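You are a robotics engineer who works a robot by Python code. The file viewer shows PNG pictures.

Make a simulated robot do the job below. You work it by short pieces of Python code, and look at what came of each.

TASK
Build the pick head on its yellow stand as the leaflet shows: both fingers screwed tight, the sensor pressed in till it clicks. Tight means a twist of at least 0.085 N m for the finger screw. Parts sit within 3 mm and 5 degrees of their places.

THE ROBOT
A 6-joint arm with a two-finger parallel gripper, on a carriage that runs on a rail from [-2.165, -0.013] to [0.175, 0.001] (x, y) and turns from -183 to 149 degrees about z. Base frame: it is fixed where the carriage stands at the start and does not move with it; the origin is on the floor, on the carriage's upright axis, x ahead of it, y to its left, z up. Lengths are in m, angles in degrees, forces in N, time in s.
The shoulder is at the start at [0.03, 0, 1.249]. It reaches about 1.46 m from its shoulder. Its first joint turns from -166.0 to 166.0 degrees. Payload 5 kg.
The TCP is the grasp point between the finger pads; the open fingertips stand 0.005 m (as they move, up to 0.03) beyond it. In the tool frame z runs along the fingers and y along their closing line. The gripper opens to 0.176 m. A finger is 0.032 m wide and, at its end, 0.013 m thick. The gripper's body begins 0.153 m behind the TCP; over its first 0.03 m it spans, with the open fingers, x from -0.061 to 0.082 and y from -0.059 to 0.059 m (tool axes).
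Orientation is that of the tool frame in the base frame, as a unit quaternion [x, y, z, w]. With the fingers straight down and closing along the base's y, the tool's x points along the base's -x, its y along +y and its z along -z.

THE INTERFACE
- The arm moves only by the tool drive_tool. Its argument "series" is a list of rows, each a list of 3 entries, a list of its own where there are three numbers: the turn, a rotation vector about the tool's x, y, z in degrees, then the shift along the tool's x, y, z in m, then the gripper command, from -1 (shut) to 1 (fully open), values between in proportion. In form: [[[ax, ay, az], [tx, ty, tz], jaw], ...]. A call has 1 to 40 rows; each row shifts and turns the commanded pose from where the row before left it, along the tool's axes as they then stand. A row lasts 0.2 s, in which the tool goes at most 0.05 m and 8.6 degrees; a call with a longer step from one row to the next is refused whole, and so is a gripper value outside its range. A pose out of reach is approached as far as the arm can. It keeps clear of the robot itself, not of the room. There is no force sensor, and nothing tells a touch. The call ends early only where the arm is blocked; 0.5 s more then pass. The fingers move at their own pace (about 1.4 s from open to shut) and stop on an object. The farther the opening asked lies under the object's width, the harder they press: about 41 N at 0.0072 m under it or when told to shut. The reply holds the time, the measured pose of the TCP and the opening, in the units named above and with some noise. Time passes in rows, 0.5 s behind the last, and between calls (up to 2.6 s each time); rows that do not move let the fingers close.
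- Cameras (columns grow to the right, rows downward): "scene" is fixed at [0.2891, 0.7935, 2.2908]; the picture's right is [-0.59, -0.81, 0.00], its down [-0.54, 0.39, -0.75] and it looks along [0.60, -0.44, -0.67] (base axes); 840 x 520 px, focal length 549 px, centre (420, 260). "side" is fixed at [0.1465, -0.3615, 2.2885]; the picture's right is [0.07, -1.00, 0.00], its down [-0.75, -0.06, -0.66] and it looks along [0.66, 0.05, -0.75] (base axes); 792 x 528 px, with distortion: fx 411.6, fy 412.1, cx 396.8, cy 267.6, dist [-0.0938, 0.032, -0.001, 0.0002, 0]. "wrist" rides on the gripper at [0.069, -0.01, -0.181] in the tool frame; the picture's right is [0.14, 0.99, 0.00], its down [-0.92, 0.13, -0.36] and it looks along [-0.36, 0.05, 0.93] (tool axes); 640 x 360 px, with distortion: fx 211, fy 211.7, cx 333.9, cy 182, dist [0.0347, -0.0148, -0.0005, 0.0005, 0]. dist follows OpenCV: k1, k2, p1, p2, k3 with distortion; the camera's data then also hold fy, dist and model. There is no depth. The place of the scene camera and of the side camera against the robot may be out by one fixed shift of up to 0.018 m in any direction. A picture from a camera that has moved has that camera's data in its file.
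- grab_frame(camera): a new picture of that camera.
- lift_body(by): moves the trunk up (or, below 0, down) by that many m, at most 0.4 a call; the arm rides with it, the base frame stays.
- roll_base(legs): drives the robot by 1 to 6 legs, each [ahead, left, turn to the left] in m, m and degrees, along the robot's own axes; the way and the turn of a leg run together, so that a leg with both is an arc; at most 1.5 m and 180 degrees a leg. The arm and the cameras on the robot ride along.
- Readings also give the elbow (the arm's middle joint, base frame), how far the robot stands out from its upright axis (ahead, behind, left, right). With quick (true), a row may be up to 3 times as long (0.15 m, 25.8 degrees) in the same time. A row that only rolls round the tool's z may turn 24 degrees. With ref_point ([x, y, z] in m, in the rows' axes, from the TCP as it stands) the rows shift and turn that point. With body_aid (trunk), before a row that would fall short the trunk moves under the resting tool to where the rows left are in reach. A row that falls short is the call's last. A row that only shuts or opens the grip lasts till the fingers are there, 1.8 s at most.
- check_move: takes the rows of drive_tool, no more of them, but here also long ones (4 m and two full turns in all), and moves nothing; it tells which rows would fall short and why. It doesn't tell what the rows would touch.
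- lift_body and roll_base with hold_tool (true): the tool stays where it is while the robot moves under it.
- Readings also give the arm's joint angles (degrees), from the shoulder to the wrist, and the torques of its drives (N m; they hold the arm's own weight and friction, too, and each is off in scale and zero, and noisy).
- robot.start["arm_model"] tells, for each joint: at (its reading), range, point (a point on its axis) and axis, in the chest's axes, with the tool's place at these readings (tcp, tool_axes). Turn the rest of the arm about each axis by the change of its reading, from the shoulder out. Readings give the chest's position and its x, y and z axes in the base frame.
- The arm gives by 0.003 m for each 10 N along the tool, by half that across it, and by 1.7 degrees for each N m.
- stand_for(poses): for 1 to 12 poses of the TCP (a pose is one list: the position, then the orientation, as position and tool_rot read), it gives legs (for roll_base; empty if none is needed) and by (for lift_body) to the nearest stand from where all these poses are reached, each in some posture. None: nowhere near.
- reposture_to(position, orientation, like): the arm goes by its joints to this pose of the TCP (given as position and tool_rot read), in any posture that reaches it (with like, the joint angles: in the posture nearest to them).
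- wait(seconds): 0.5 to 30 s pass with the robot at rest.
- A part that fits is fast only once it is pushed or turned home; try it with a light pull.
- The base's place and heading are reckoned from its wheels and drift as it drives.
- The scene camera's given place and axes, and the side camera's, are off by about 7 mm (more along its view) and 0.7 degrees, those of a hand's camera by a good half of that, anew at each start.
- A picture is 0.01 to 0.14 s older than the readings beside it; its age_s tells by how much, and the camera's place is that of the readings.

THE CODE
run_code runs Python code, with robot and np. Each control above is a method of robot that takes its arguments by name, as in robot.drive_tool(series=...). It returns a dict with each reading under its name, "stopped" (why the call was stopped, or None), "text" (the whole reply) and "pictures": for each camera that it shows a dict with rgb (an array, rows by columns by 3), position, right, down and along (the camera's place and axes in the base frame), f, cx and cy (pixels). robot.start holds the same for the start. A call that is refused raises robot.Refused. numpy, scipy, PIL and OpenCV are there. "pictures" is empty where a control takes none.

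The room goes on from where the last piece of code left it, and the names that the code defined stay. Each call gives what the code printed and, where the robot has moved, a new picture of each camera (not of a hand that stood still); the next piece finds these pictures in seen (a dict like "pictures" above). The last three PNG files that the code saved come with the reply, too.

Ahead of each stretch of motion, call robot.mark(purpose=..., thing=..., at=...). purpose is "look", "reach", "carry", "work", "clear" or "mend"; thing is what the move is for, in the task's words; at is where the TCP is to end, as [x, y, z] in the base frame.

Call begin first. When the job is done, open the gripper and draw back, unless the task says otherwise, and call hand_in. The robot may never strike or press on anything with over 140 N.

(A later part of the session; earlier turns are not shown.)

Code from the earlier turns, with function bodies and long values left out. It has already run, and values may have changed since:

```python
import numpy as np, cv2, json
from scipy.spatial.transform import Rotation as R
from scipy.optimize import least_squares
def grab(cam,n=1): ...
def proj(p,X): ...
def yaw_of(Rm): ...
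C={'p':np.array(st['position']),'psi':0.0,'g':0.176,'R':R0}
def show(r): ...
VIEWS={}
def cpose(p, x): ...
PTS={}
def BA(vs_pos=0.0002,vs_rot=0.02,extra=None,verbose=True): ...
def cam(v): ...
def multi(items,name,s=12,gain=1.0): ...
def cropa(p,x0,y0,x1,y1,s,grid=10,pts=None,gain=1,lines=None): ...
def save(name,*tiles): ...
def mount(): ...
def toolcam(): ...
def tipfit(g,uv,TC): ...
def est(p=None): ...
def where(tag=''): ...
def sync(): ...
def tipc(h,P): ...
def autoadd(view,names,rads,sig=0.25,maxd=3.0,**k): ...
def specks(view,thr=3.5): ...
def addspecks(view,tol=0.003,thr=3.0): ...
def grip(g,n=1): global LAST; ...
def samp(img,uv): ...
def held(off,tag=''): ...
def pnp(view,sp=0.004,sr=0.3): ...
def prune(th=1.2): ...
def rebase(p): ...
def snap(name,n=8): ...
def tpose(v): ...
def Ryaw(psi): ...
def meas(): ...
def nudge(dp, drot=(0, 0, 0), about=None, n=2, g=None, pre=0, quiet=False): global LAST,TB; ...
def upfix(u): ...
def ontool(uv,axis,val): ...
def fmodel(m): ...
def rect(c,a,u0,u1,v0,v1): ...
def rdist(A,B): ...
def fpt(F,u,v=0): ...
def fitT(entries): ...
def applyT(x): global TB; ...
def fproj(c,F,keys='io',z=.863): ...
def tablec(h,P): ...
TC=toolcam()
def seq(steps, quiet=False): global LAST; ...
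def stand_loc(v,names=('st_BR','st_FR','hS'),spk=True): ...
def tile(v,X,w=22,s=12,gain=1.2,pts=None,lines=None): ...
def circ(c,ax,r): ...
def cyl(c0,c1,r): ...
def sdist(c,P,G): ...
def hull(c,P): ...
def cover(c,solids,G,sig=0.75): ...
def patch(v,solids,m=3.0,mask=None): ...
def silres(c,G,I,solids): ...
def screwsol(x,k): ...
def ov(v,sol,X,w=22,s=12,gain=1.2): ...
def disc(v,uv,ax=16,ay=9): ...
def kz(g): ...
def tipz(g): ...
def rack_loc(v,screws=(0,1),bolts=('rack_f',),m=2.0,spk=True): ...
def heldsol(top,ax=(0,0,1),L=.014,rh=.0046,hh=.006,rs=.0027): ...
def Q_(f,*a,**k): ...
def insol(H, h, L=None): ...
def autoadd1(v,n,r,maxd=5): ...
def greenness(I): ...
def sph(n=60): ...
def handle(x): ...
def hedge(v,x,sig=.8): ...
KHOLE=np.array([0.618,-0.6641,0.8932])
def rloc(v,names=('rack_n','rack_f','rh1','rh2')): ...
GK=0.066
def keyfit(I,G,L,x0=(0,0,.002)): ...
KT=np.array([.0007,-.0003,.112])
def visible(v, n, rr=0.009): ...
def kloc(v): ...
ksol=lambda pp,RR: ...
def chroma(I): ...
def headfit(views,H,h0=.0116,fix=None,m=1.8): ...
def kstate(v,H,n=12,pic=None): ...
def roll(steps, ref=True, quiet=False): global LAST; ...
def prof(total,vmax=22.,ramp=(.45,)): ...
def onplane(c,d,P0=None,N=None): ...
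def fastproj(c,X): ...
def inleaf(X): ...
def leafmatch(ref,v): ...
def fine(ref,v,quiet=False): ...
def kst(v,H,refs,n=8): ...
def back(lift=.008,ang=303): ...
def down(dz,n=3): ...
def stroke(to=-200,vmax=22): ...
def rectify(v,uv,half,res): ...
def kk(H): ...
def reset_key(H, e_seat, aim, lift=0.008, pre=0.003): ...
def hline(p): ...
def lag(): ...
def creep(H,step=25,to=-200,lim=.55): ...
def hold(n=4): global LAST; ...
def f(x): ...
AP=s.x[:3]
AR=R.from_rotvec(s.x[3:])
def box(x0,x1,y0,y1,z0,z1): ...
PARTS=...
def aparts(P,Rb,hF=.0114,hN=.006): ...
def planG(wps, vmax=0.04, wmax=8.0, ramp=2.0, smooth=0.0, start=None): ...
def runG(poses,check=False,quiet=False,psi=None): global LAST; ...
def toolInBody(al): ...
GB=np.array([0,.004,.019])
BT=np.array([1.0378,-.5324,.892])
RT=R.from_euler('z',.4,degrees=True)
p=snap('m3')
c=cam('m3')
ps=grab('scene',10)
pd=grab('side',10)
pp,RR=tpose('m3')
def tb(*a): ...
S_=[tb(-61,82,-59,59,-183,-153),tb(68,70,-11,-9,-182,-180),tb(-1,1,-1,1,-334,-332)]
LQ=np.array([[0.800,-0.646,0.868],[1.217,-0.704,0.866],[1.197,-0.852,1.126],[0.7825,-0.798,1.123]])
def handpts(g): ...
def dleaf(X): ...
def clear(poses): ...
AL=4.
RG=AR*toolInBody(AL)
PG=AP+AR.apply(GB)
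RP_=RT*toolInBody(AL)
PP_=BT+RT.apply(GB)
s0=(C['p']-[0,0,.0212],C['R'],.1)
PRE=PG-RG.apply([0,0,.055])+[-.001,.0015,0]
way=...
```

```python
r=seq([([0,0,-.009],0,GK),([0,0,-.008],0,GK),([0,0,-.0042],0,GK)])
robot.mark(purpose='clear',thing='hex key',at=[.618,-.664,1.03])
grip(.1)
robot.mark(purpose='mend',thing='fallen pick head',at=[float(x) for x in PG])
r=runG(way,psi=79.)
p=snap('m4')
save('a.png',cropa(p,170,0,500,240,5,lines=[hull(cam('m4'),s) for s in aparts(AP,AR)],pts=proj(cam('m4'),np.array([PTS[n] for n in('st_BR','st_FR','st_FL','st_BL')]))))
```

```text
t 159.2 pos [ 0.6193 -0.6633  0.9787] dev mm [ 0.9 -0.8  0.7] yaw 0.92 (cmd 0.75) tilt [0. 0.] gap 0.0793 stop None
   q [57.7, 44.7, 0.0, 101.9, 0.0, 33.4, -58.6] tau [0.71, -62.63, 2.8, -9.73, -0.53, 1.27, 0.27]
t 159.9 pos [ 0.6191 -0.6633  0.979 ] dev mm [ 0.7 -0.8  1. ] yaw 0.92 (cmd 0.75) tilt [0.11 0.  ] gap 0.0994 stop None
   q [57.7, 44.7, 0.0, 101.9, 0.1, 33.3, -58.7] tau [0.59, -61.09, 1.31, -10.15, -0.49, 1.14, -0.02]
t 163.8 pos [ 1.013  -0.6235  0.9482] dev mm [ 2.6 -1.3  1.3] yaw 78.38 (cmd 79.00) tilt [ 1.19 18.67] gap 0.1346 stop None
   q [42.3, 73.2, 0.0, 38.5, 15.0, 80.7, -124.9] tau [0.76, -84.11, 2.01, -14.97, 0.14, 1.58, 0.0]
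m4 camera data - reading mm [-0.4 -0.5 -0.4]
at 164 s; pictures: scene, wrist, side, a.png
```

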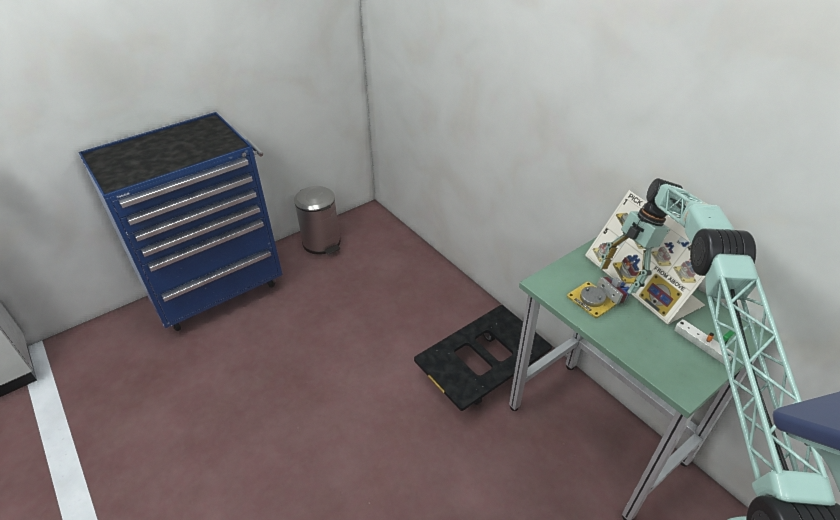

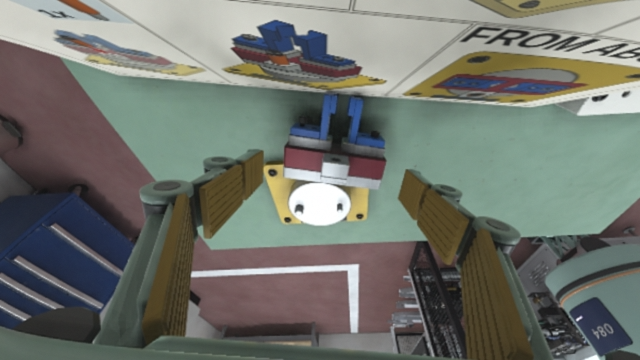

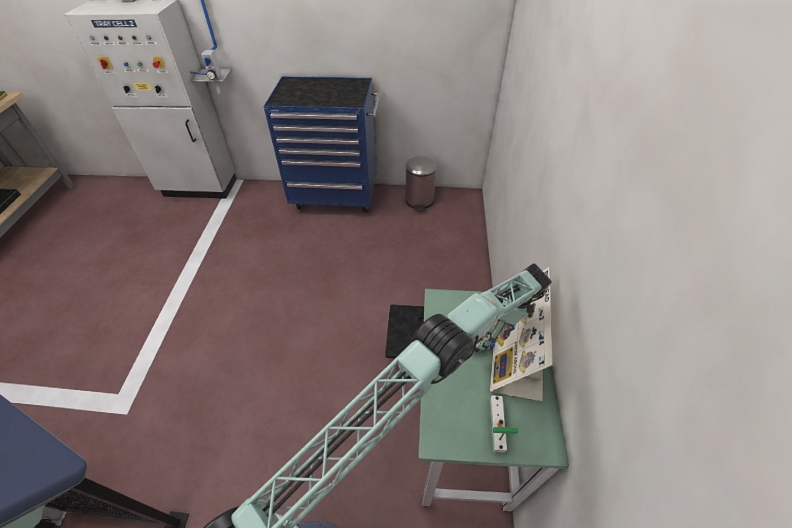

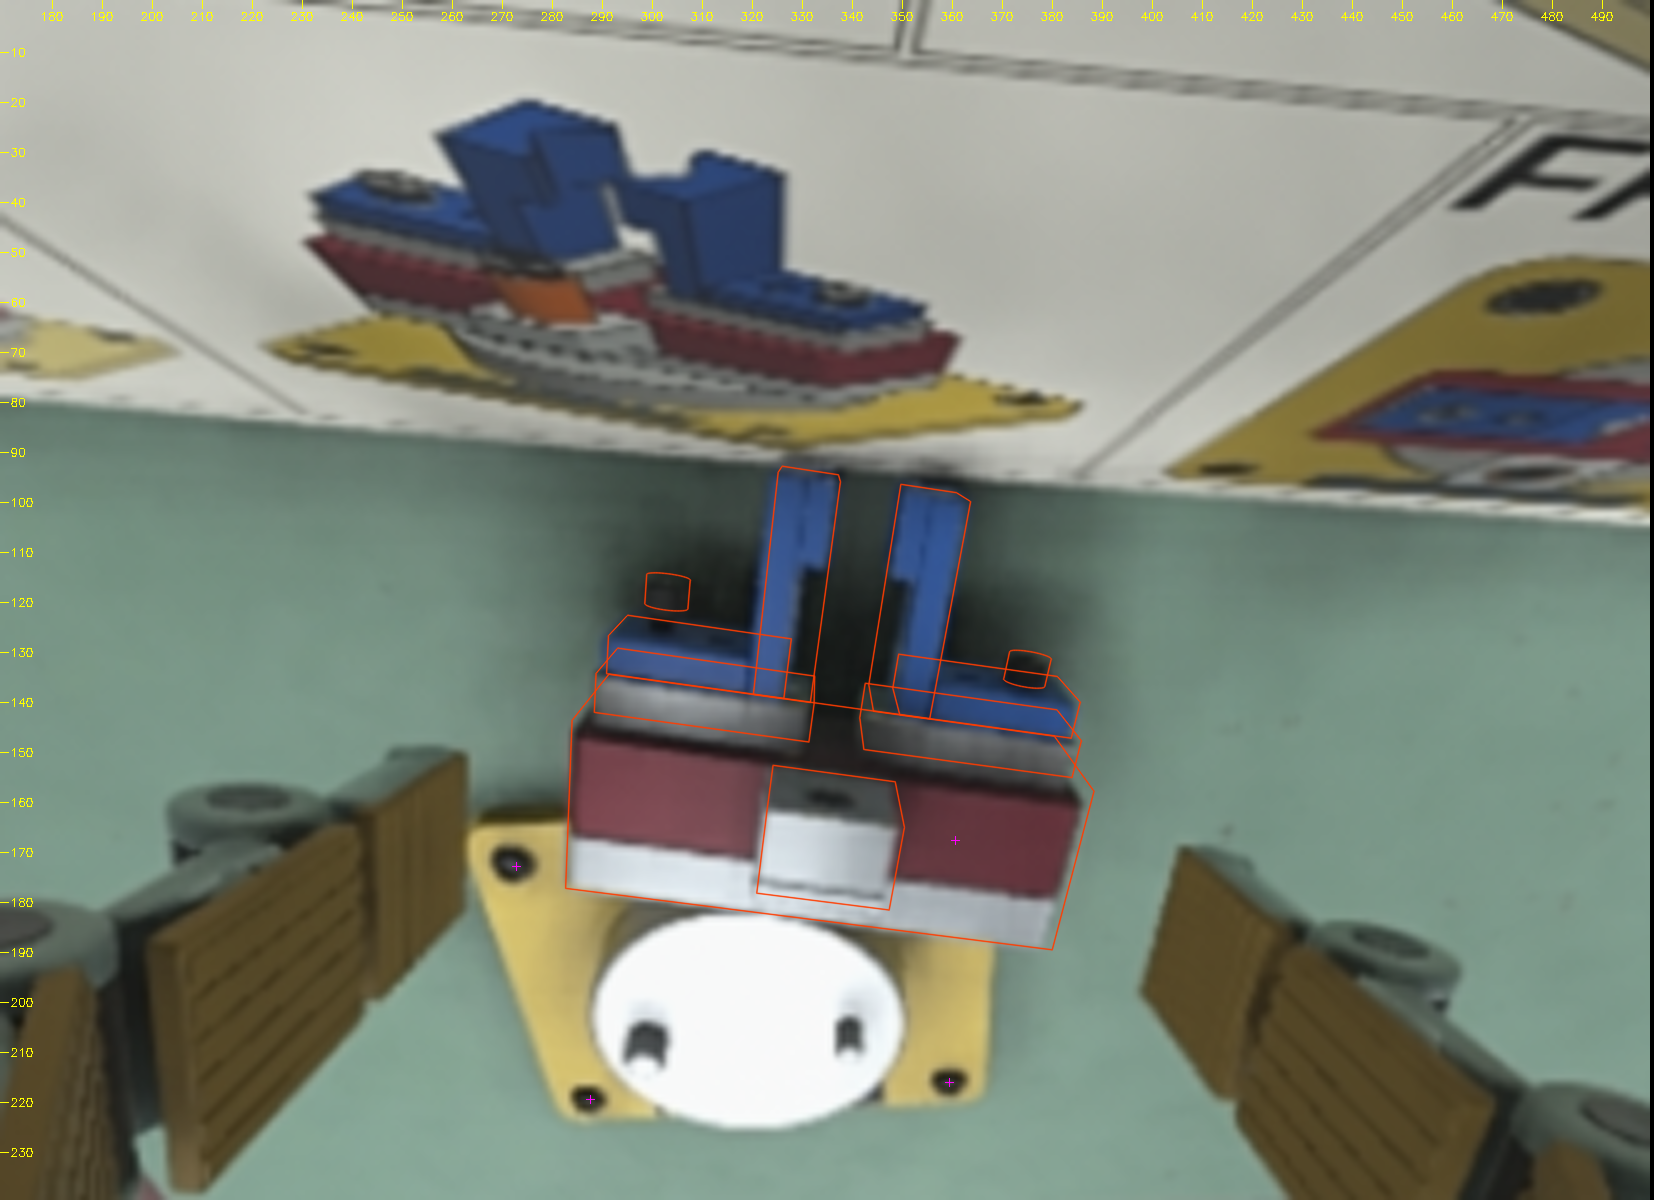

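```python
p=snap('m4',20)
pp,RR=stand_loc('m4',('st_FR','st_FL','st_BL','st_BR'),spk=False) if False else (None,None)
print({n:(PTS[n].round(4),proj(cam('m4'),PTS[n]).round(1)) for n in('st_BR','st_FR','st_FL','st_BL')})
g=np.clip(255*(p['f32']/255)**.55,0,255).astype(np.uint8)
save('a.png',cropa(g,275,85,400,200,12))
```

```text
m4 camera data - reading mm [-0.4 -0.5 -0.4]
{'st_BR': (array([ 0.9799, -0.5806,  0.874 ]), array([360.6, 167.6])), 'st_FR': (array([ 0.9796, -0.4848,  0.8739]), array([359.4, 215.9])), 'st_FL': (array([ 1.0954, -0.4842,  0.874 ]), array([287.6, 219.4])), 'st_BL': (array([ 1.0956, -0.5796,  0.8743]), array([272.9, 172.7]))}
at 164 s; pictures: a.png
```

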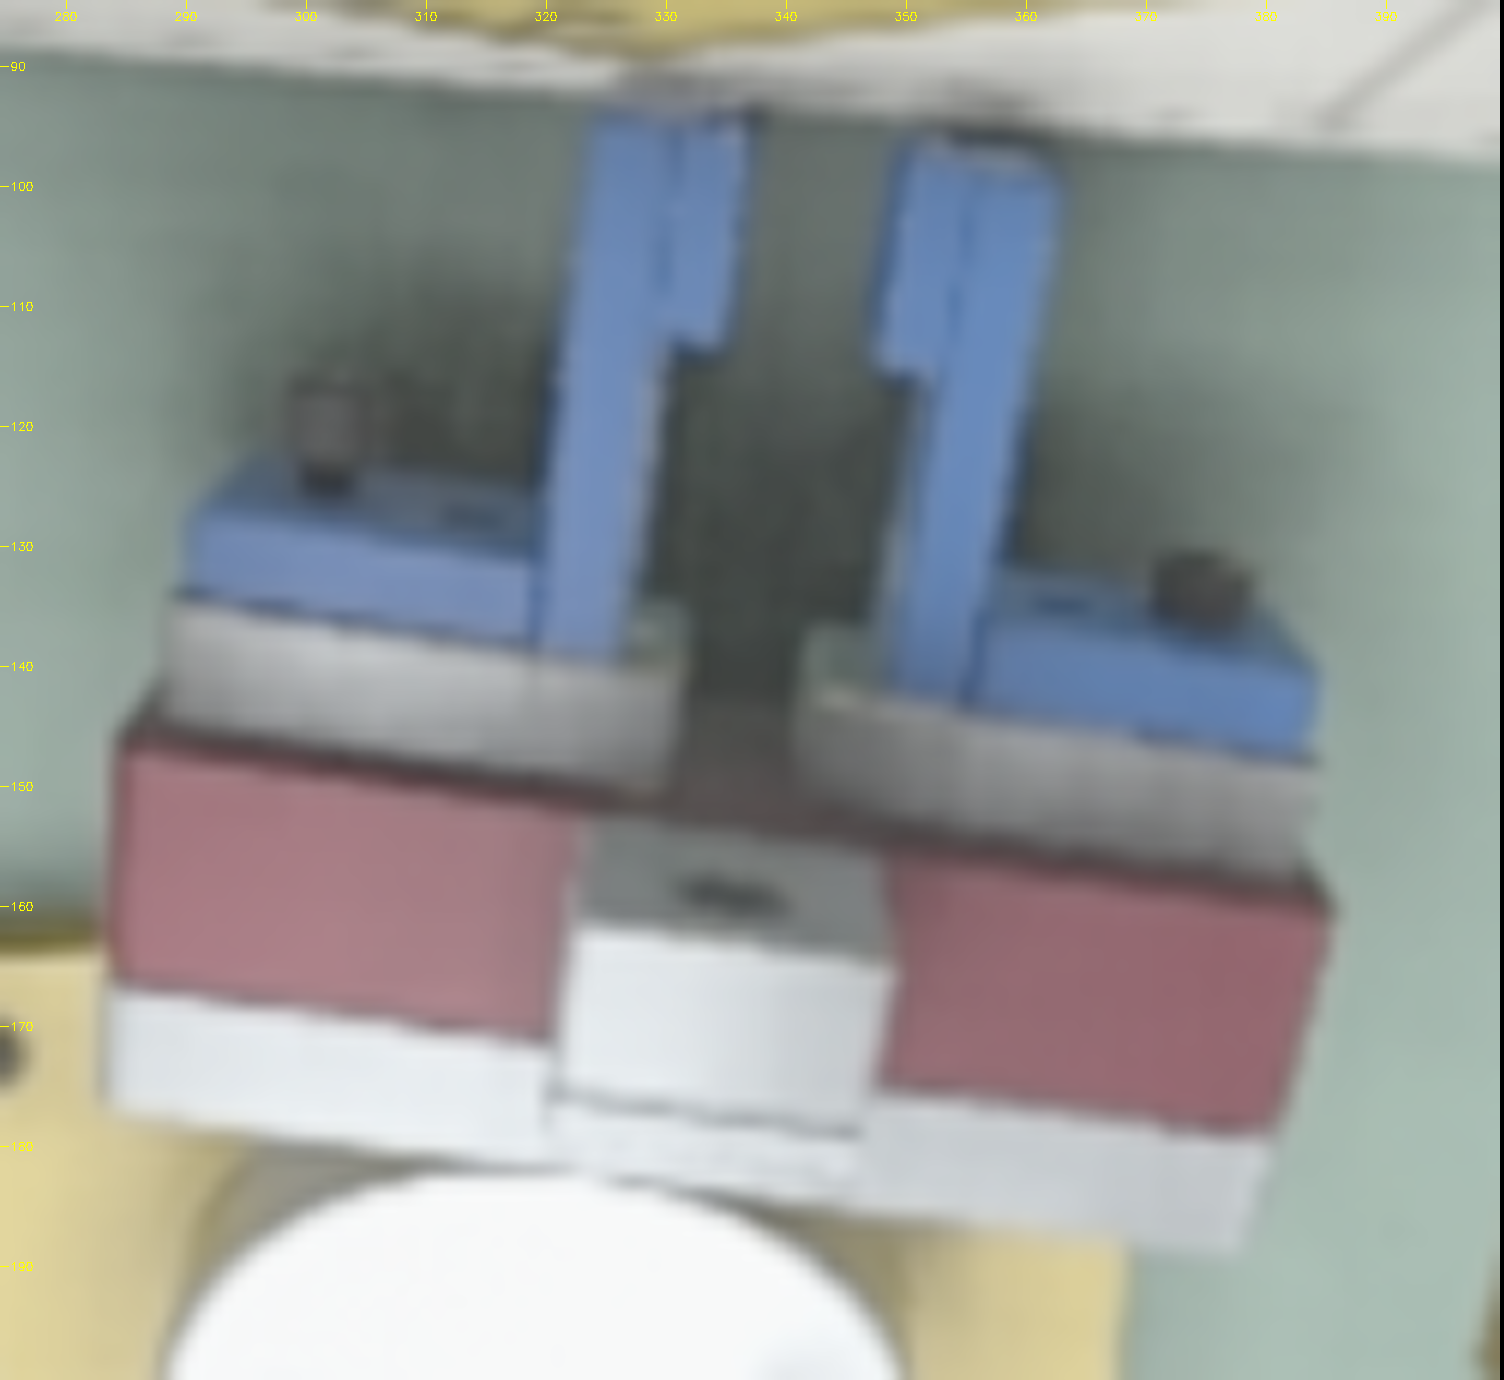

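```python
for b in PARTS: print(np.round(b.min(0)*1e3,1),np.round(b.max(0)*1e3,1))
for k in range(2):
    Q_(autoadd,'m4',['st_FR','st_FL','st_BL'],[.009]*3,maxd=4.5); pnp('m4',.0015,.06)
try: addspecks('m4',.0015,2.0); pnp('m4',.0015,.06)
except Exception as e: print(e)
pp,RR=tpose('m4'); print('true-cmd',np.round((pp-C['p'])*1e3,2),(RR*C['R'].inv()).as_rotvec(degrees=True))
for v in VIEWS:
    if 'C' in VIEWS[v] and v[0] in 'wk' and (v[0]=='k' or int(v[1:])>=14):
        c=VIEWS[v]['C']; print(v,np.round(c['p'],3),round(c['psi']),c['g'],end=' | ')
```

```text
[-55. -21.   0.] [55. 21. 38.]
[-13.  21.  17.] [13.  48.  34.3]
[  6. -13.  38.] [52.  13.  46.3]
[-52. -13.  38.] [-6.  13.  46.3]
[ 12.5 -12.   46.3] [50.  12.  54.2]
[-50.  -12.   46.3] [-12.5  12.   54.2]
[  6.8 -12.   46.3] [19.  12.  89.8]
[-19.  -12.   46.3] [-6.8 12.  89.8]
m4 3 pts; shift (base) mm [-0.31  1.43 -0.88] rot (base) deg [-0.  0.  0.] rms 0.09
m4 3 pts; shift (base) mm [-0.29  1.46 -0.92] rot (base) deg [-0.  0.  0.] rms 0.1
m4 16 specks 10 matched
m4 9 pts; shift (base) mm [-0.53  1.16 -0.55] rot (base) deg [-0.01 -0.   -0.01] rms 0.35
true-cmd [ 2.08 -0.19  0.75] [-0.0561  0.0981  0.2802]
w14 [ 0.582 -0.569  0.89 ] 42 0.01 | w15 [ 1.009 -0.533  0.979] 1 0.01 | w16 [ 1.008 -0.531  0.974] 1 0.01 | w17 [ 1.009 -0.532  0.964] 1 0.01 | w18 [ 1.009 -0.532  0.96 ] 1 0.01 | w19 [ 1.009 -0.532  0.967] 1 0.038 | w20 [ 0.625 -0.557  0.938] -68 0.04 | w21 [ 0.625 -0.557  0.89 ] -68 0.038 | w22 [ 0.625 -0.557  0.89 ] -68 0.01 | w23 [ 1.065 -0.531  0.98 ] 1 0.01 | w24 [ 1.065 -0.53   0.976] 1 0.01 | w25 [ 1.065 -0.53   0.962] 1 0.01 | w26 [ 1.063 -0.53   1.019] 1 0.038 | w27 [ 0.707 -0.664  0.945] 0 0.02 | w28 [ 0.709 -0.664  0.92 ] 0 0.02 | w29 [ 0.709 -0.663  0.92 ] 0 0.02 | w30 [ 0.709 -0.663  0.92 ]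 0 0.0 | w31 [ 0.709 -0.663  0.965] 0 0.0 | w32 [ 1.082 -0.532  0.989] 0 0.0 | w33 [ 1.082 -0.53   0.986] 0 0.0 | w34 [ 1.082 -0.53   0.979] 0 0.0 | w35 [ 1.082 -0.53   0.972] 0 0.0 | w36 [ 1.082 -0.53   1.018] 0 0.02 | w37 [ 0.737 -0.663  0.936] -30 0.02 | w38 [ 0.735 -0.661  0.92 ] -30 0.02 | w39 [ 0.735 -0.661  0.92 ] -30 0.0 | w40 [ 0.735 -0.645  0.979] -30 0.0 | w41 [ 0.995 -0.531  0.989] 0 0.0 | w42 [ 0.995 -0.532  0.982] 0 0.0 | w43 [ 0.995 -0.532  0.973] 0 0.0 | w44 [ 0.977 -0.532  1.015] 0 0.036 | w45 [ 0.618 -0.664  1.018] 0 0.1 | w46 [ 0.617 -0.663  0.978] 0 0.1 | w47 [ 0.617 -0.664  0.978] 0 0.066 | w48 [ 0.86 -0.53  1.09] 60 0.066 | w49 [ 0.996 -0.532  1.078] 130 0.066 | w50 [ 0.997 -0.531  1.072] 130 0.066 | w51 [ 0.996 -0.531  1.066] 130 0.066 | w52 [ 0.997 -0.531  1.066] 61 0.066 | w53 [ 0.996 -0.531  1.066] -200 0.066 | k1 [ 0.997 -0.531  1.074] 103 0.066 | k2 [ 0.997 -0.531  1.065] 103 0.066 | k3 [ 0.996 -0.531  1.065] -200 0.066 | k4 [ 0.997 -0.531  1.073] 103 0.066 | k5 [ 0.997 -0.531  1.064] 103 0.066 | k6 [ 0.996 -0.531  1.064] -200 0.066 | k7 [ 0.997 -0.531  1.072] 103 0.066 | k8 [ 0.997 -0.531  1.063] 103 0.066 | k9 [ 0.996 -0.532  1.063] -200 0.066 | k10 [ 0.997 -0.531  1.071] 103 0.066 | k11 [ 0.997 -0.531  1.062] 103 0.066 | k12 [ 0.996 -0.532  1.062] -170 0.066 |
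at 164 s; pictures: none, as the robot has not moved
```

```python
DIM=dict(a=55,b=21,h1=13,h2=38,bx=13,by=48,bz0=19,bz1=34.3,j0=6,j1=52,jy=13,h3=46.3,f1=50,fy=12,h4=54.2,u0=12.5,u1=19,h5=89.8,p0=6.8,h6=72)
DK=list(DIM); D0=np.array([DIM[k] for k in DK],float)
def boxes(dv):
    d=dict(zip(DK,dv)); B=[(-d['a'],d['a'],-d['b'],d['b'],0,d['h1']),(-d['a'],d['a'],-d['b'],d['b'],d['h1'],d['h2']),(-d['bx'],d['bx'],d['b'],d['by'],d['bz0'],d['bz1'])]
    for s in(1,-1):
        for x0,x1,y,z0,z1 in((d['j0'],d['j1'],d['jy'],d['h2'],d['h3']),(d['u1'],d['f1'],d['fy'],d['h3'],d['h4']),(d['u0'],d['u1'],d['fy'],d['h3'],d['h5']),(d['p0'],d['u0'],d['fy'],d['h6'],d['h5'])):
            B.append((*sorted((s*x0,s*x1)),-y,y,z0,z1))
    return np.array(B,float).reshape(-1,3,2)*1e-3
def esamples(dv):
    B=boxes(dv); S=[]
    for i,b in enumerate(B):
        for ax in range(3):
            L=b[ax,1]-b[ax,0]; n=int((L-.003)/.0022)
            if n<1: continue
            for k1 in(0,1):
                for k2 in(0,1):
                    if i==1 and ax!=2 and k2==0: continue
                    for t in (np.arange(n)+.5)/n*(L-.004)/L+.002/L:
                        w=np.zeros(3); w[ax]=t; o=[j for j in range(3) if j!=ax]; w[o[0]]=k1; w[o[1]]=k2; S.append((i,ax,*w))
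    return np.array(S)
ES=esamples(D0)
def epts(dv,S): B=boxes(dv)[S[:,0].astype(int)]; return B[:,:,0]+(B[:,:,1]-B[:,:,0])*S[:,2:]
def emeas(c,img,P,Rb,dv,rng=1.8,thr=5.,mask=None):
    X=epts(dv,ES); o=Rb.inv().apply(c['position']-P); d=o-X; B=boxes(dv); vis=np.ones(len(X),bool)
    for b in B:
        t0=(b[:,0]+2e-4-X)/d; t1=(b[:,1]-2e-4-X)/d; lo=np.minimum(t0,t1).max(1); hi=np.maximum(t0,t1).min(1); vis&=~((hi>lo)&(hi>0))
    S=ES[vis]; X=X[vis]; u=proj(c,P+Rb.apply(X)); T=proj(c,P+Rb.apply(X+np.eye(3)[S[:,1].astype(int)]*1e-3))-u; ln=np.linalg.norm(T,axis=1); T/=ln[:,None]; N=np.c_[-T[:,1],T[:,0]]
    ok=(ln>.25)&(u[:,0]>4)&(u[:,0]<635)&(u[:,1]>4)&(u[:,1]<355)
    du=u[None]-u[:,None]; dn=np.abs((du*N[:,None]).sum(2)); dt=np.abs((du*T[:,None]).sum(2)); ok&=~((dn>.35)&(dn<2.3)&(dt<1.5)).any(1)
    if mask is not None: ok&=mask(u)
    S,u,T,N=S[ok],u[ok],T[ok],N[ok]; s=np.arange(-rng-.5,rng+.51,.125); I=(255*(np.clip(img,0,255)/255)**.8).astype(np.float32)
    pr=0
    for t in(-.8,0,.8):
        q=u[:,None]+N[:,None]*s[None,:,None]+T[:,None]*t; pr=pr+cv2.remap(I,q[...,0].astype(np.float32),q[...,1].astype(np.float32),cv2.INTER_CUBIC)/3
    G=np.linalg.norm(pr[:,8:]-pr[:,:-8],axis=2); ss=s[4:-4]; k=G.argmax(1); gm=G.max(1); ok=(k>0)&(k<len(ss)-1)&(gm>thr*1.7)
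    w=np.clip(G-.75*gm[:,None],0,None)*(np.abs(ss[None]-ss[k][:,None])<1); off=(w*ss).sum(1)/(w.sum(1)+1e-9)
    return S[ok],(u+N*off[:,None])[ok],N[ok]
def fingermask(v):
    g=VIEWS[v]['last']['finger_gap']*500; t=tipz(g/500)*1e3; sol=[box(-20,20,*sorted((s*(g-1),s*(g+29))),-120,t-25) for s in(-1,1)]+[box(-17,17,*sorted((s*(g-1),s*(g+15))),-40,t+1) for s in(-1,1)]
    if VIEWS[v]['C']['g']==GK: sol+=[box(-11,11,-41,41,-10,11),cyl([0,0,0],KT,.003)]
    return lambda u:np.min([sdist(TC,s_,u) for s_ in sol],0)>2
def pose6(P,Rb,x): return P+x[:3],R.from_rotvec(x[3:6])*Rb
def efit(groups,dv,fitdim=False,its=3,rng=1.8,sp=.003,sr=2.):
    # groups: list of [P,R,views]
    dv=np.array(dv,float); groups=[list(g) for g in groups]
    for it in range(its):
        M=[[(cam(v),)+emeas(cam(v),VIEWS[v]['f32'],g[0],g[1],dv,rng,mask=fingermask(v)) for v in g[2]] for g in groups]
        def f(x):
            d=dv+x[6*len(groups):]*1e3 if fitdim else dv; res=[]
            for i,(g,m) in enumerate(zip(groups,M)):
                P,Rb=pose6(g[0],g[1],x[6*i:])
                for c,S,U,N in m: res.append(((proj(c,P+Rb.apply(epts(d,S)))-U)*N).sum(1)/.25)
                res+=[x[6*i:6*i+3]/sp,x[6*i+3:6*i+6]/np.radians(sr)]
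            if fitdim: sd=np.full(len(DK),.7); sd[0]=.05; res.append((d-D0)/sd)
            return np.concatenate(res)
        s=least_squares(f,np.zeros(6*len(groups)+(len(DK) if fitdim else 0)),x_scale=1e-3,loss='cauchy',f_scale=1.5)
        for i,g in enumerate(groups): g[0],g[1]=pose6(g[0],g[1],s.x[6*i:])
        if fitdim: dv=dv+s.x[6*len(groups):]*1e3
    print('n',len(s.fun),'median px %.2f'%(np.median(np.abs(s.fun))*.25))
    for g in groups: print(g[2],np.round(g[0],4),np.round(g[1].as_euler('ZYX',degrees=True),2))
    return groups,dv,M
def eov(v,P,Rb,dv,s=9,m=8,gam=.7):
    c=cam(v); X=P+Rb.apply(epts(dv,ES)); u=proj(c,X); S,U,N=emeas(c,VIEWS[v]['f32'],P,Rb,dv,mask=fingermask(v)); x0,y0=np.maximum(np.floor(u.min(0)-m),0); x1,y1=u.max(0)+m
    a=cropa(np.clip(255*(VIEWS[v]['f32']/255)**gam,0,255).astype(np.uint8),x0,y0,x1,y1,s)
    for q,col in((proj(c,P+Rb.apply(epts(dv,S))),(255,0,0)),(U,(0,255,0))):
        for x,y in (q-[x0,y0]+.5)*s-.5: cv2.circle(a,(int(round(x)),int(round(y))),1,col,-1)
    return a
gs,DV,M=efit([(AP,AR,['m4','f0']),(BT,RT,['w26','w44','w48','w49','w52','w53','k1'])],D0,True,its=4)
print(dict(zip(DK,DV.round(1))))
save('a.png',eov('m4',*gs[0][:2],DV),eov('f0',*gs[0][:2],DV))
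save('b.png',*[eov(v,*gs[1][:2],DV,s=6) for v in('w26','w44','w48')])
```

```text
Traceback (most recent call last):
  File "code109", line 68, in <module>
    gs,DV,M=efit([(AP,AR,['m4','f0']),(BT,RT,['w26','w44','w48','w49','w52','w53','k1'])],D0,True,its=4)
            ~~~~^^^^^^^^^^^^^^^^^^^^^^^^^^^^^^^^^^^^^^^^^^^^^^^^^^^^^^^^^^^^^^^^^^^^^^^^^^^^^^^^^^^^^^^^
  File "code109", line 47, in efit
    M=[[(cam(v),)+emeas(cam(v),VIEWS[v]['f32'],g[0],g[1],dv,rng,mask=fingermask(v)) for v in g[2]] for g in groups]
                  ~~~~~^^^^^^^^^^^^^^^^^^^^^^^^^^^^^^^^^^^^^^^^^^^^^^^^^^^^^^^^^^^^
  File "code109", line 34, in emeas
    q=u[:,None]+N[:,None]*s[None,:,None]+T[:,None]*t; pr=pr+cv2.remap(I,q[...,0].astype(np.float32),q[...,1].astype(np.float32),cv2.INTER_CUBIC)/3
                                                            ~~~~~~~~~^^^^^^^^^^^^^^^^^^^^^^^^^^^^^^^^^^^^^^^^^^^^^^^^^^^^^^^^^^^^^^^^^^^^^^^^^^^
cv2.error: OpenCV(4.12.0) /io/opencv/modules/imgproc/src/imgwarp.cpp:1703: error: (-215:Assertion failed) !_map1.empty() in function 'remap'
at 164 s; pictures: none, as the robot has not moved
```

```python
for v,P,Rb in [('m4',AP,AR),('f0',AP,AR)]+[(v,BT,RT) for v in ['w26','w44','w48','w49','w52','w53','k1']]:
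    c=cam(v); u=proj(c,P+Rb.apply(epts(D0,ES))); m=fingermask(v)(u)
    try: n=len(emeas(c,VIEWS[v]['f32'],P,Rb,D0,mask=fingermask(v))[0])
    except Exception as e: n='err'
    print(v,len(u),m.sum(),n,u.min(0).round(),u.max(0).round(),VIEWS[v]['last']['finger_gap'])
```

```text
m4 1326 1326 358 [282.  92.] [387. 189.] 0.1346
f0 1326 1247 259 [362. 102.] [432. 176.] 0.0793
w26 1326 1276 246 [314.  85.] [374. 178.] 0.0377
w44 1326 1114 241 [309. 151.] [362. 236.] 0.0359
w48 1326 0 err [202. 155.] [276. 207.] 0.0793
w49 1326 1254 150 [277.  87.] [349. 162.] 0.0793
w52 1326 498 22 [271. 128.] [347. 185.] 0.0793
w53 1326 1284 197 [293.  75.] [348. 159.] 0.0793
k1 1326 1192 92 [270. 110.] [347. 168.] 0.0793
at 164 s; pictures: none, as the robot has not moved
```

```python
gs,DV,M=efit([(AP,AR,['m4','f0']),(BT,RT,['w26','w36','w44','w49','w53','k1','k3','k12'])],D0,True,its=4)
print(dict(zip(DK,DV.round(1))))
save('a.png',eov('m4',*gs[0][:2],DV),eov('f0',*gs[0][:2],DV))
save('b.png',*[eov(v,*gs[1][:2],DV,s=6) for v in('w26','w44','w49','w53')])
```

```text
n 2465 median px 0.25
['m4', 'f0'] [ 1.0169 -0.5863  0.8961] [-11.12   2.43 103.09]
['w26', 'w36', 'w44', 'w49', 'w53', 'k1', 'k3', 'k12'] [ 1.0382 -0.5325  0.8941] [ 0.4  -0.03 -0.1 ]
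{'a': np.float64(54.1), 'b': np.float64(20.8), 'h1': np.float64(13.2), 'h2': np.float64(35.4), 'bx': np.float64(12.6), 'by': np.float64(46.3), 'bz0': np.float64(19.4), 'bz1': np.float64(35.4), 'j0': np.float64(6.0), 'j1': np.float64(51.9), 'jy': np.float64(13.0), 'h3': np.float64(45.9), 'f1': np.float64(49.7), 'fy': np.float64(12.3), 'h4': np.float64(54.1), 'u0': np.float64(11.1), 'u1': np.float64(19.0), 'h5': np.float64(89.7), 'p0': np.float64(6.9), 'h6': np.float64(73.7)}
at 164 s; pictures: a.png, b.png
```

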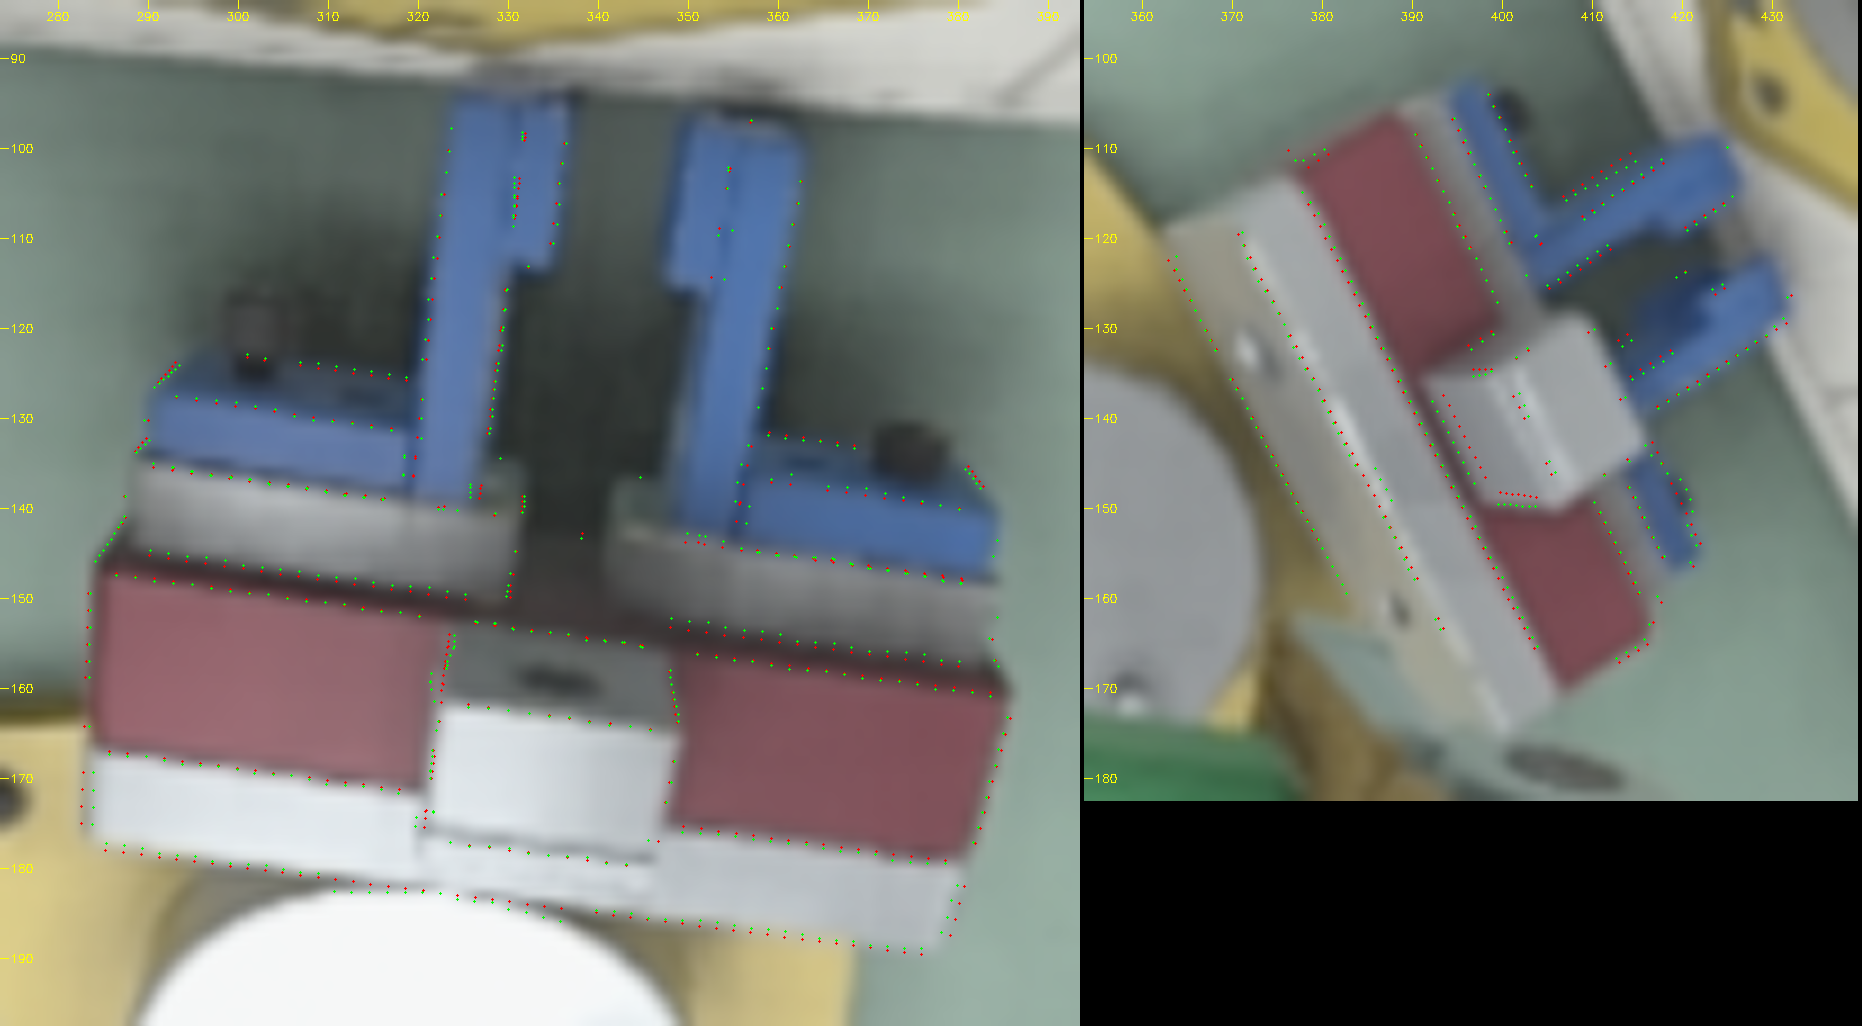

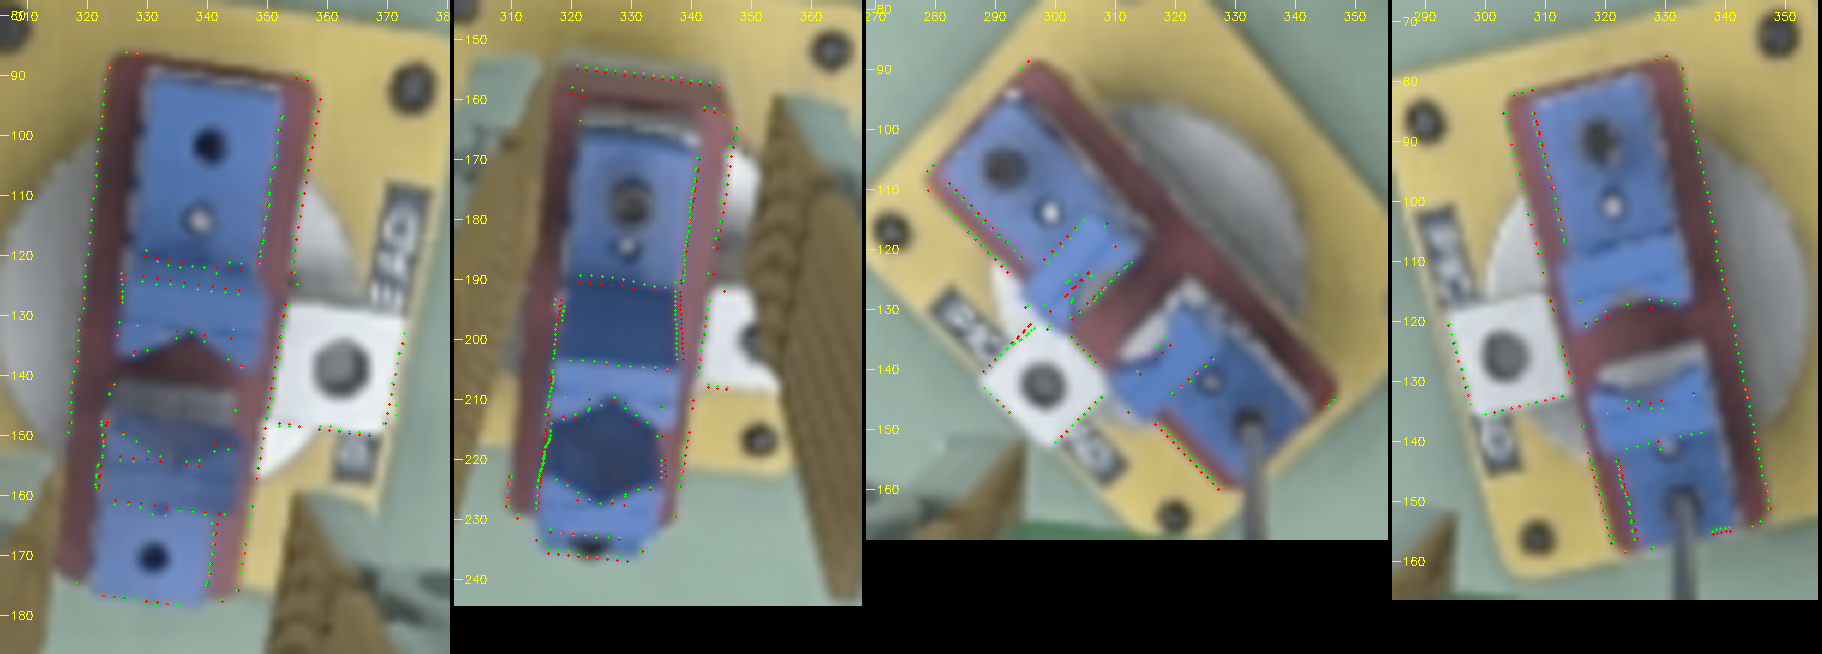

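```python
AP,AR=gs[0][:2]; SEAT=gs[1][:2]
def circfit(views,x0):
    x=np.array(x0,float); th=np.radians(np.arange(0,360,4)); cp=lambda x,t:np.c_[x[0]+x[3]*np.cos(t),x[1]+x[3]*np.sin(t),x[2]+0*t]
    for it in range(3):
        M=[]
        for v in views:
            c=cam(v); u=proj(c,cp(x,th)); T=proj(c,cp(x,th+.01))-u; T/=np.linalg.norm(T,axis=1)[:,None]; N=np.c_[-T[:,1],T[:,0]]; s=np.arange(-2.5,2.51,.125); q=(u[:,None]+N[:,None]*s[None,:,None]).astype(np.float32)
            pr=cv2.remap(VIEWS[v]['f32'],q[...,0],q[...,1],cv2.INTER_CUBIC); G=np.linalg.norm(pr[:,8:]-pr[:,:-8],axis=2); k=G.argmax(1); ok=(k>0)&(k<32)&(G.max(1)>15)&fingermask(v)(u)
            M.append((c,th[ok],(u+N*s[4:-4][k][:,None])[ok],N[ok]))
        s=least_squares(lambda x:np.concatenate([((proj(c,cp(x,t))-U)*N).sum(1) for c,t,U,N in M]),x,x_scale=1e-3,loss='cauchy',f_scale=.3); x=s.x
    print(views,x.round(4),np.median(abs(s.fun)).round(2)); return x,cp(x,th)
x,cc=circfit(['m4','f0'],[1.0376,-.5326,.892,.0436])
pins=lambda z0=.893,z1=.904:[cyl([1.0658,-.5323,z0],[1.0658,-.5323,z1],.005),cyl([1.0098,-.5327,z0],[1.0098,-.5327,z1],.003)]
T=[]
for v in('m4','f0'):
    c=cam(v); u=proj(c,cc); T.append(cropa(VIEWS[v],*(u.min(0)-6),*(u.max(0)+6),12,lines=[u]+[hull(c,s) for s in pins()]))
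save('a.png',*T)
```

```text
['m4', 'f0'] [ 1.0378 -0.5323  0.8929  0.0429] 0.22
at 164 s; pictures: a.png
```

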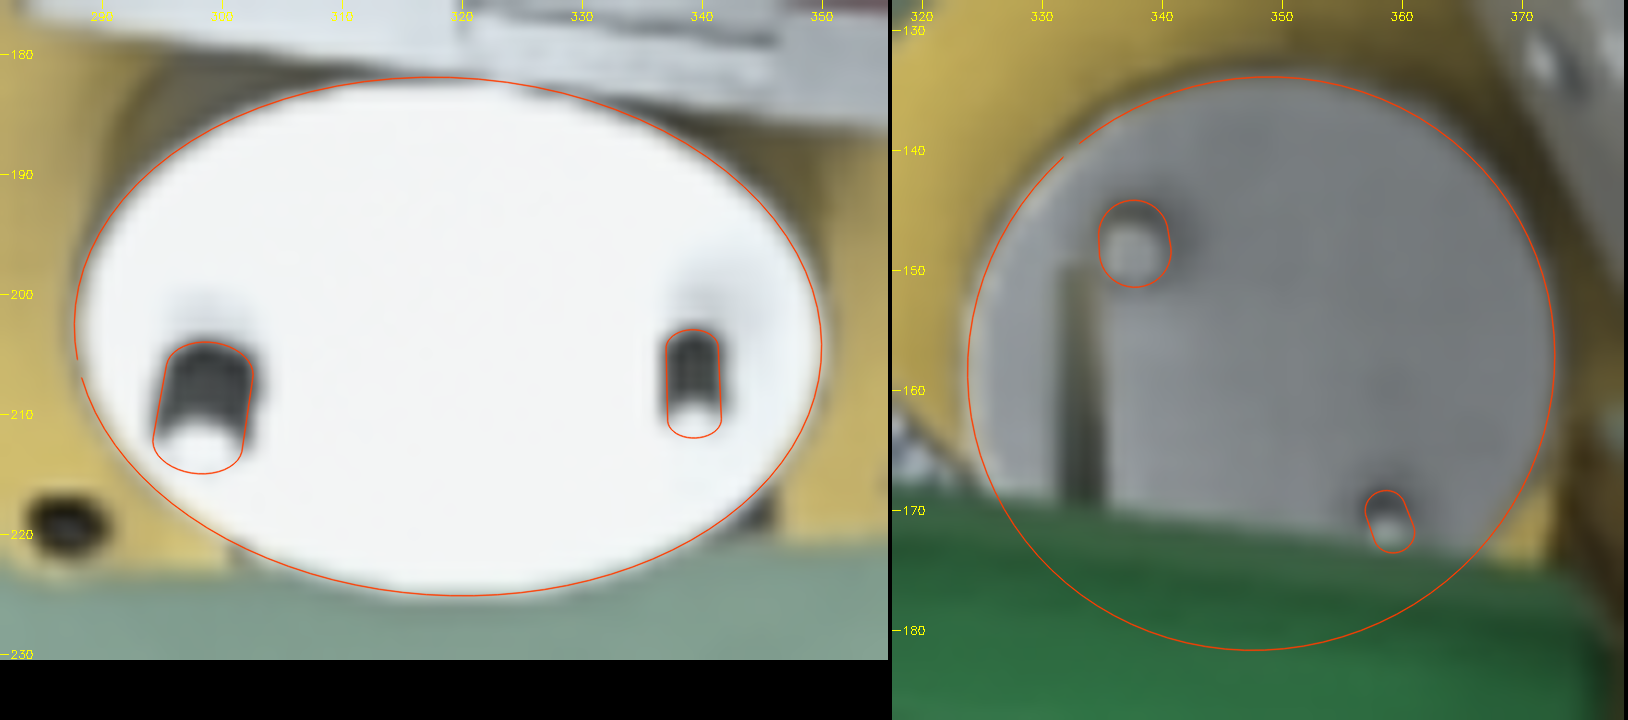

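```python
pp,RR=tpose('m4'); C['p']=pp.copy(); C['R']=RR
AL=5.5; GB=np.array([0,.005,.0185]); RG=AR*toolInBody(AL); PG=AP+AR.apply(GB)
print('turn',(RG*RR.inv()).as_rotvec(degrees=True),'shift in tool',RR.inv().apply(PG-pp))
way=planG([(PG-RG.apply([0,0,.03]),RG,.13),(PG,RG,.124)],vmax=.022,smooth=.5); clear(way+[(PG,RG,.11)])
robot.mark(purpose='mend',thing='fallen pick head: grip by its ends',at=[float(x) for x in PG])
r=runG(way)
p=snap('m5',12)
for k in range(2):
    Q_(autoadd,'m5',['st_FR','st_FL','st_BL'],[.009]*3,maxd=4.5); pnp('m5',.0015,.06)
g5,_,_=efit([(AP,AR,['m5'])],DV); pp,RR=tpose('m5'); print('tcp in body',g5[0][1].inv().apply(pp-g5[0][0])*1e3)
save('a.png',eov('m5',*g5[0][:2],DV,s=7,m=40))
```

```text
turn [-0.2352  0.1281 -0.2516] shift in tool [0.0003 0.0004 0.0537]
[ 1.013 -0.621  0.943] g 0.134 leaf 29 bench 59 tips z 0.922
[ 1.013 -0.617  0.931] g 0.131 leaf 26 bench 46 tips z 0.909
[ 1.013 -0.611  0.914] g 0.128 leaf 23 bench 28 tips z 0.891
[ 1.013 -0.607  0.901] g 0.125 leaf 20 bench 15 tips z 0.878
[ 1.013 -0.605  0.897] g 0.124 leaf 19 bench 11 tips z 0.874
[ 1.013 -0.605  0.897] g 0.110 leaf 19 bench 8 tips z 0.872
t 165.2 pos [ 1.0117 -0.6047  0.8971] dev mm [-1.6  0.4  0.3] yaw 77.86 (cmd 79.00) tilt [ 1.08 18.38] gap 0.1242 stop None
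   q [41.5, 74.0, 0.0, 43.0, 15.1, 75.4, -125.2] tau [0.31, -81.92, 2.03, -14.47, 0.01, 1.48, 0.09]
m5 camera data - reading mm [ 1.9 -2.1 -0.9]
m5 2 pts; shift (base) mm [ 0.19  0.12 -0.39] rot (base) deg [-0. -0.  0.] rms 0.05
m5 2 pts; shift (base) mm [ 0.19  0.13 -0.41] rot (base) deg [-0. -0.  0.] rms 0.04
n 482 median px 0.35
['m5'] [ 1.0165 -0.586   0.8952] [-10.99   3.   102.7 ]
tcp in body [-1.0941  5.6308 18.354 ]
at 165 s; pictures: scene, wrist, side, a.png
```

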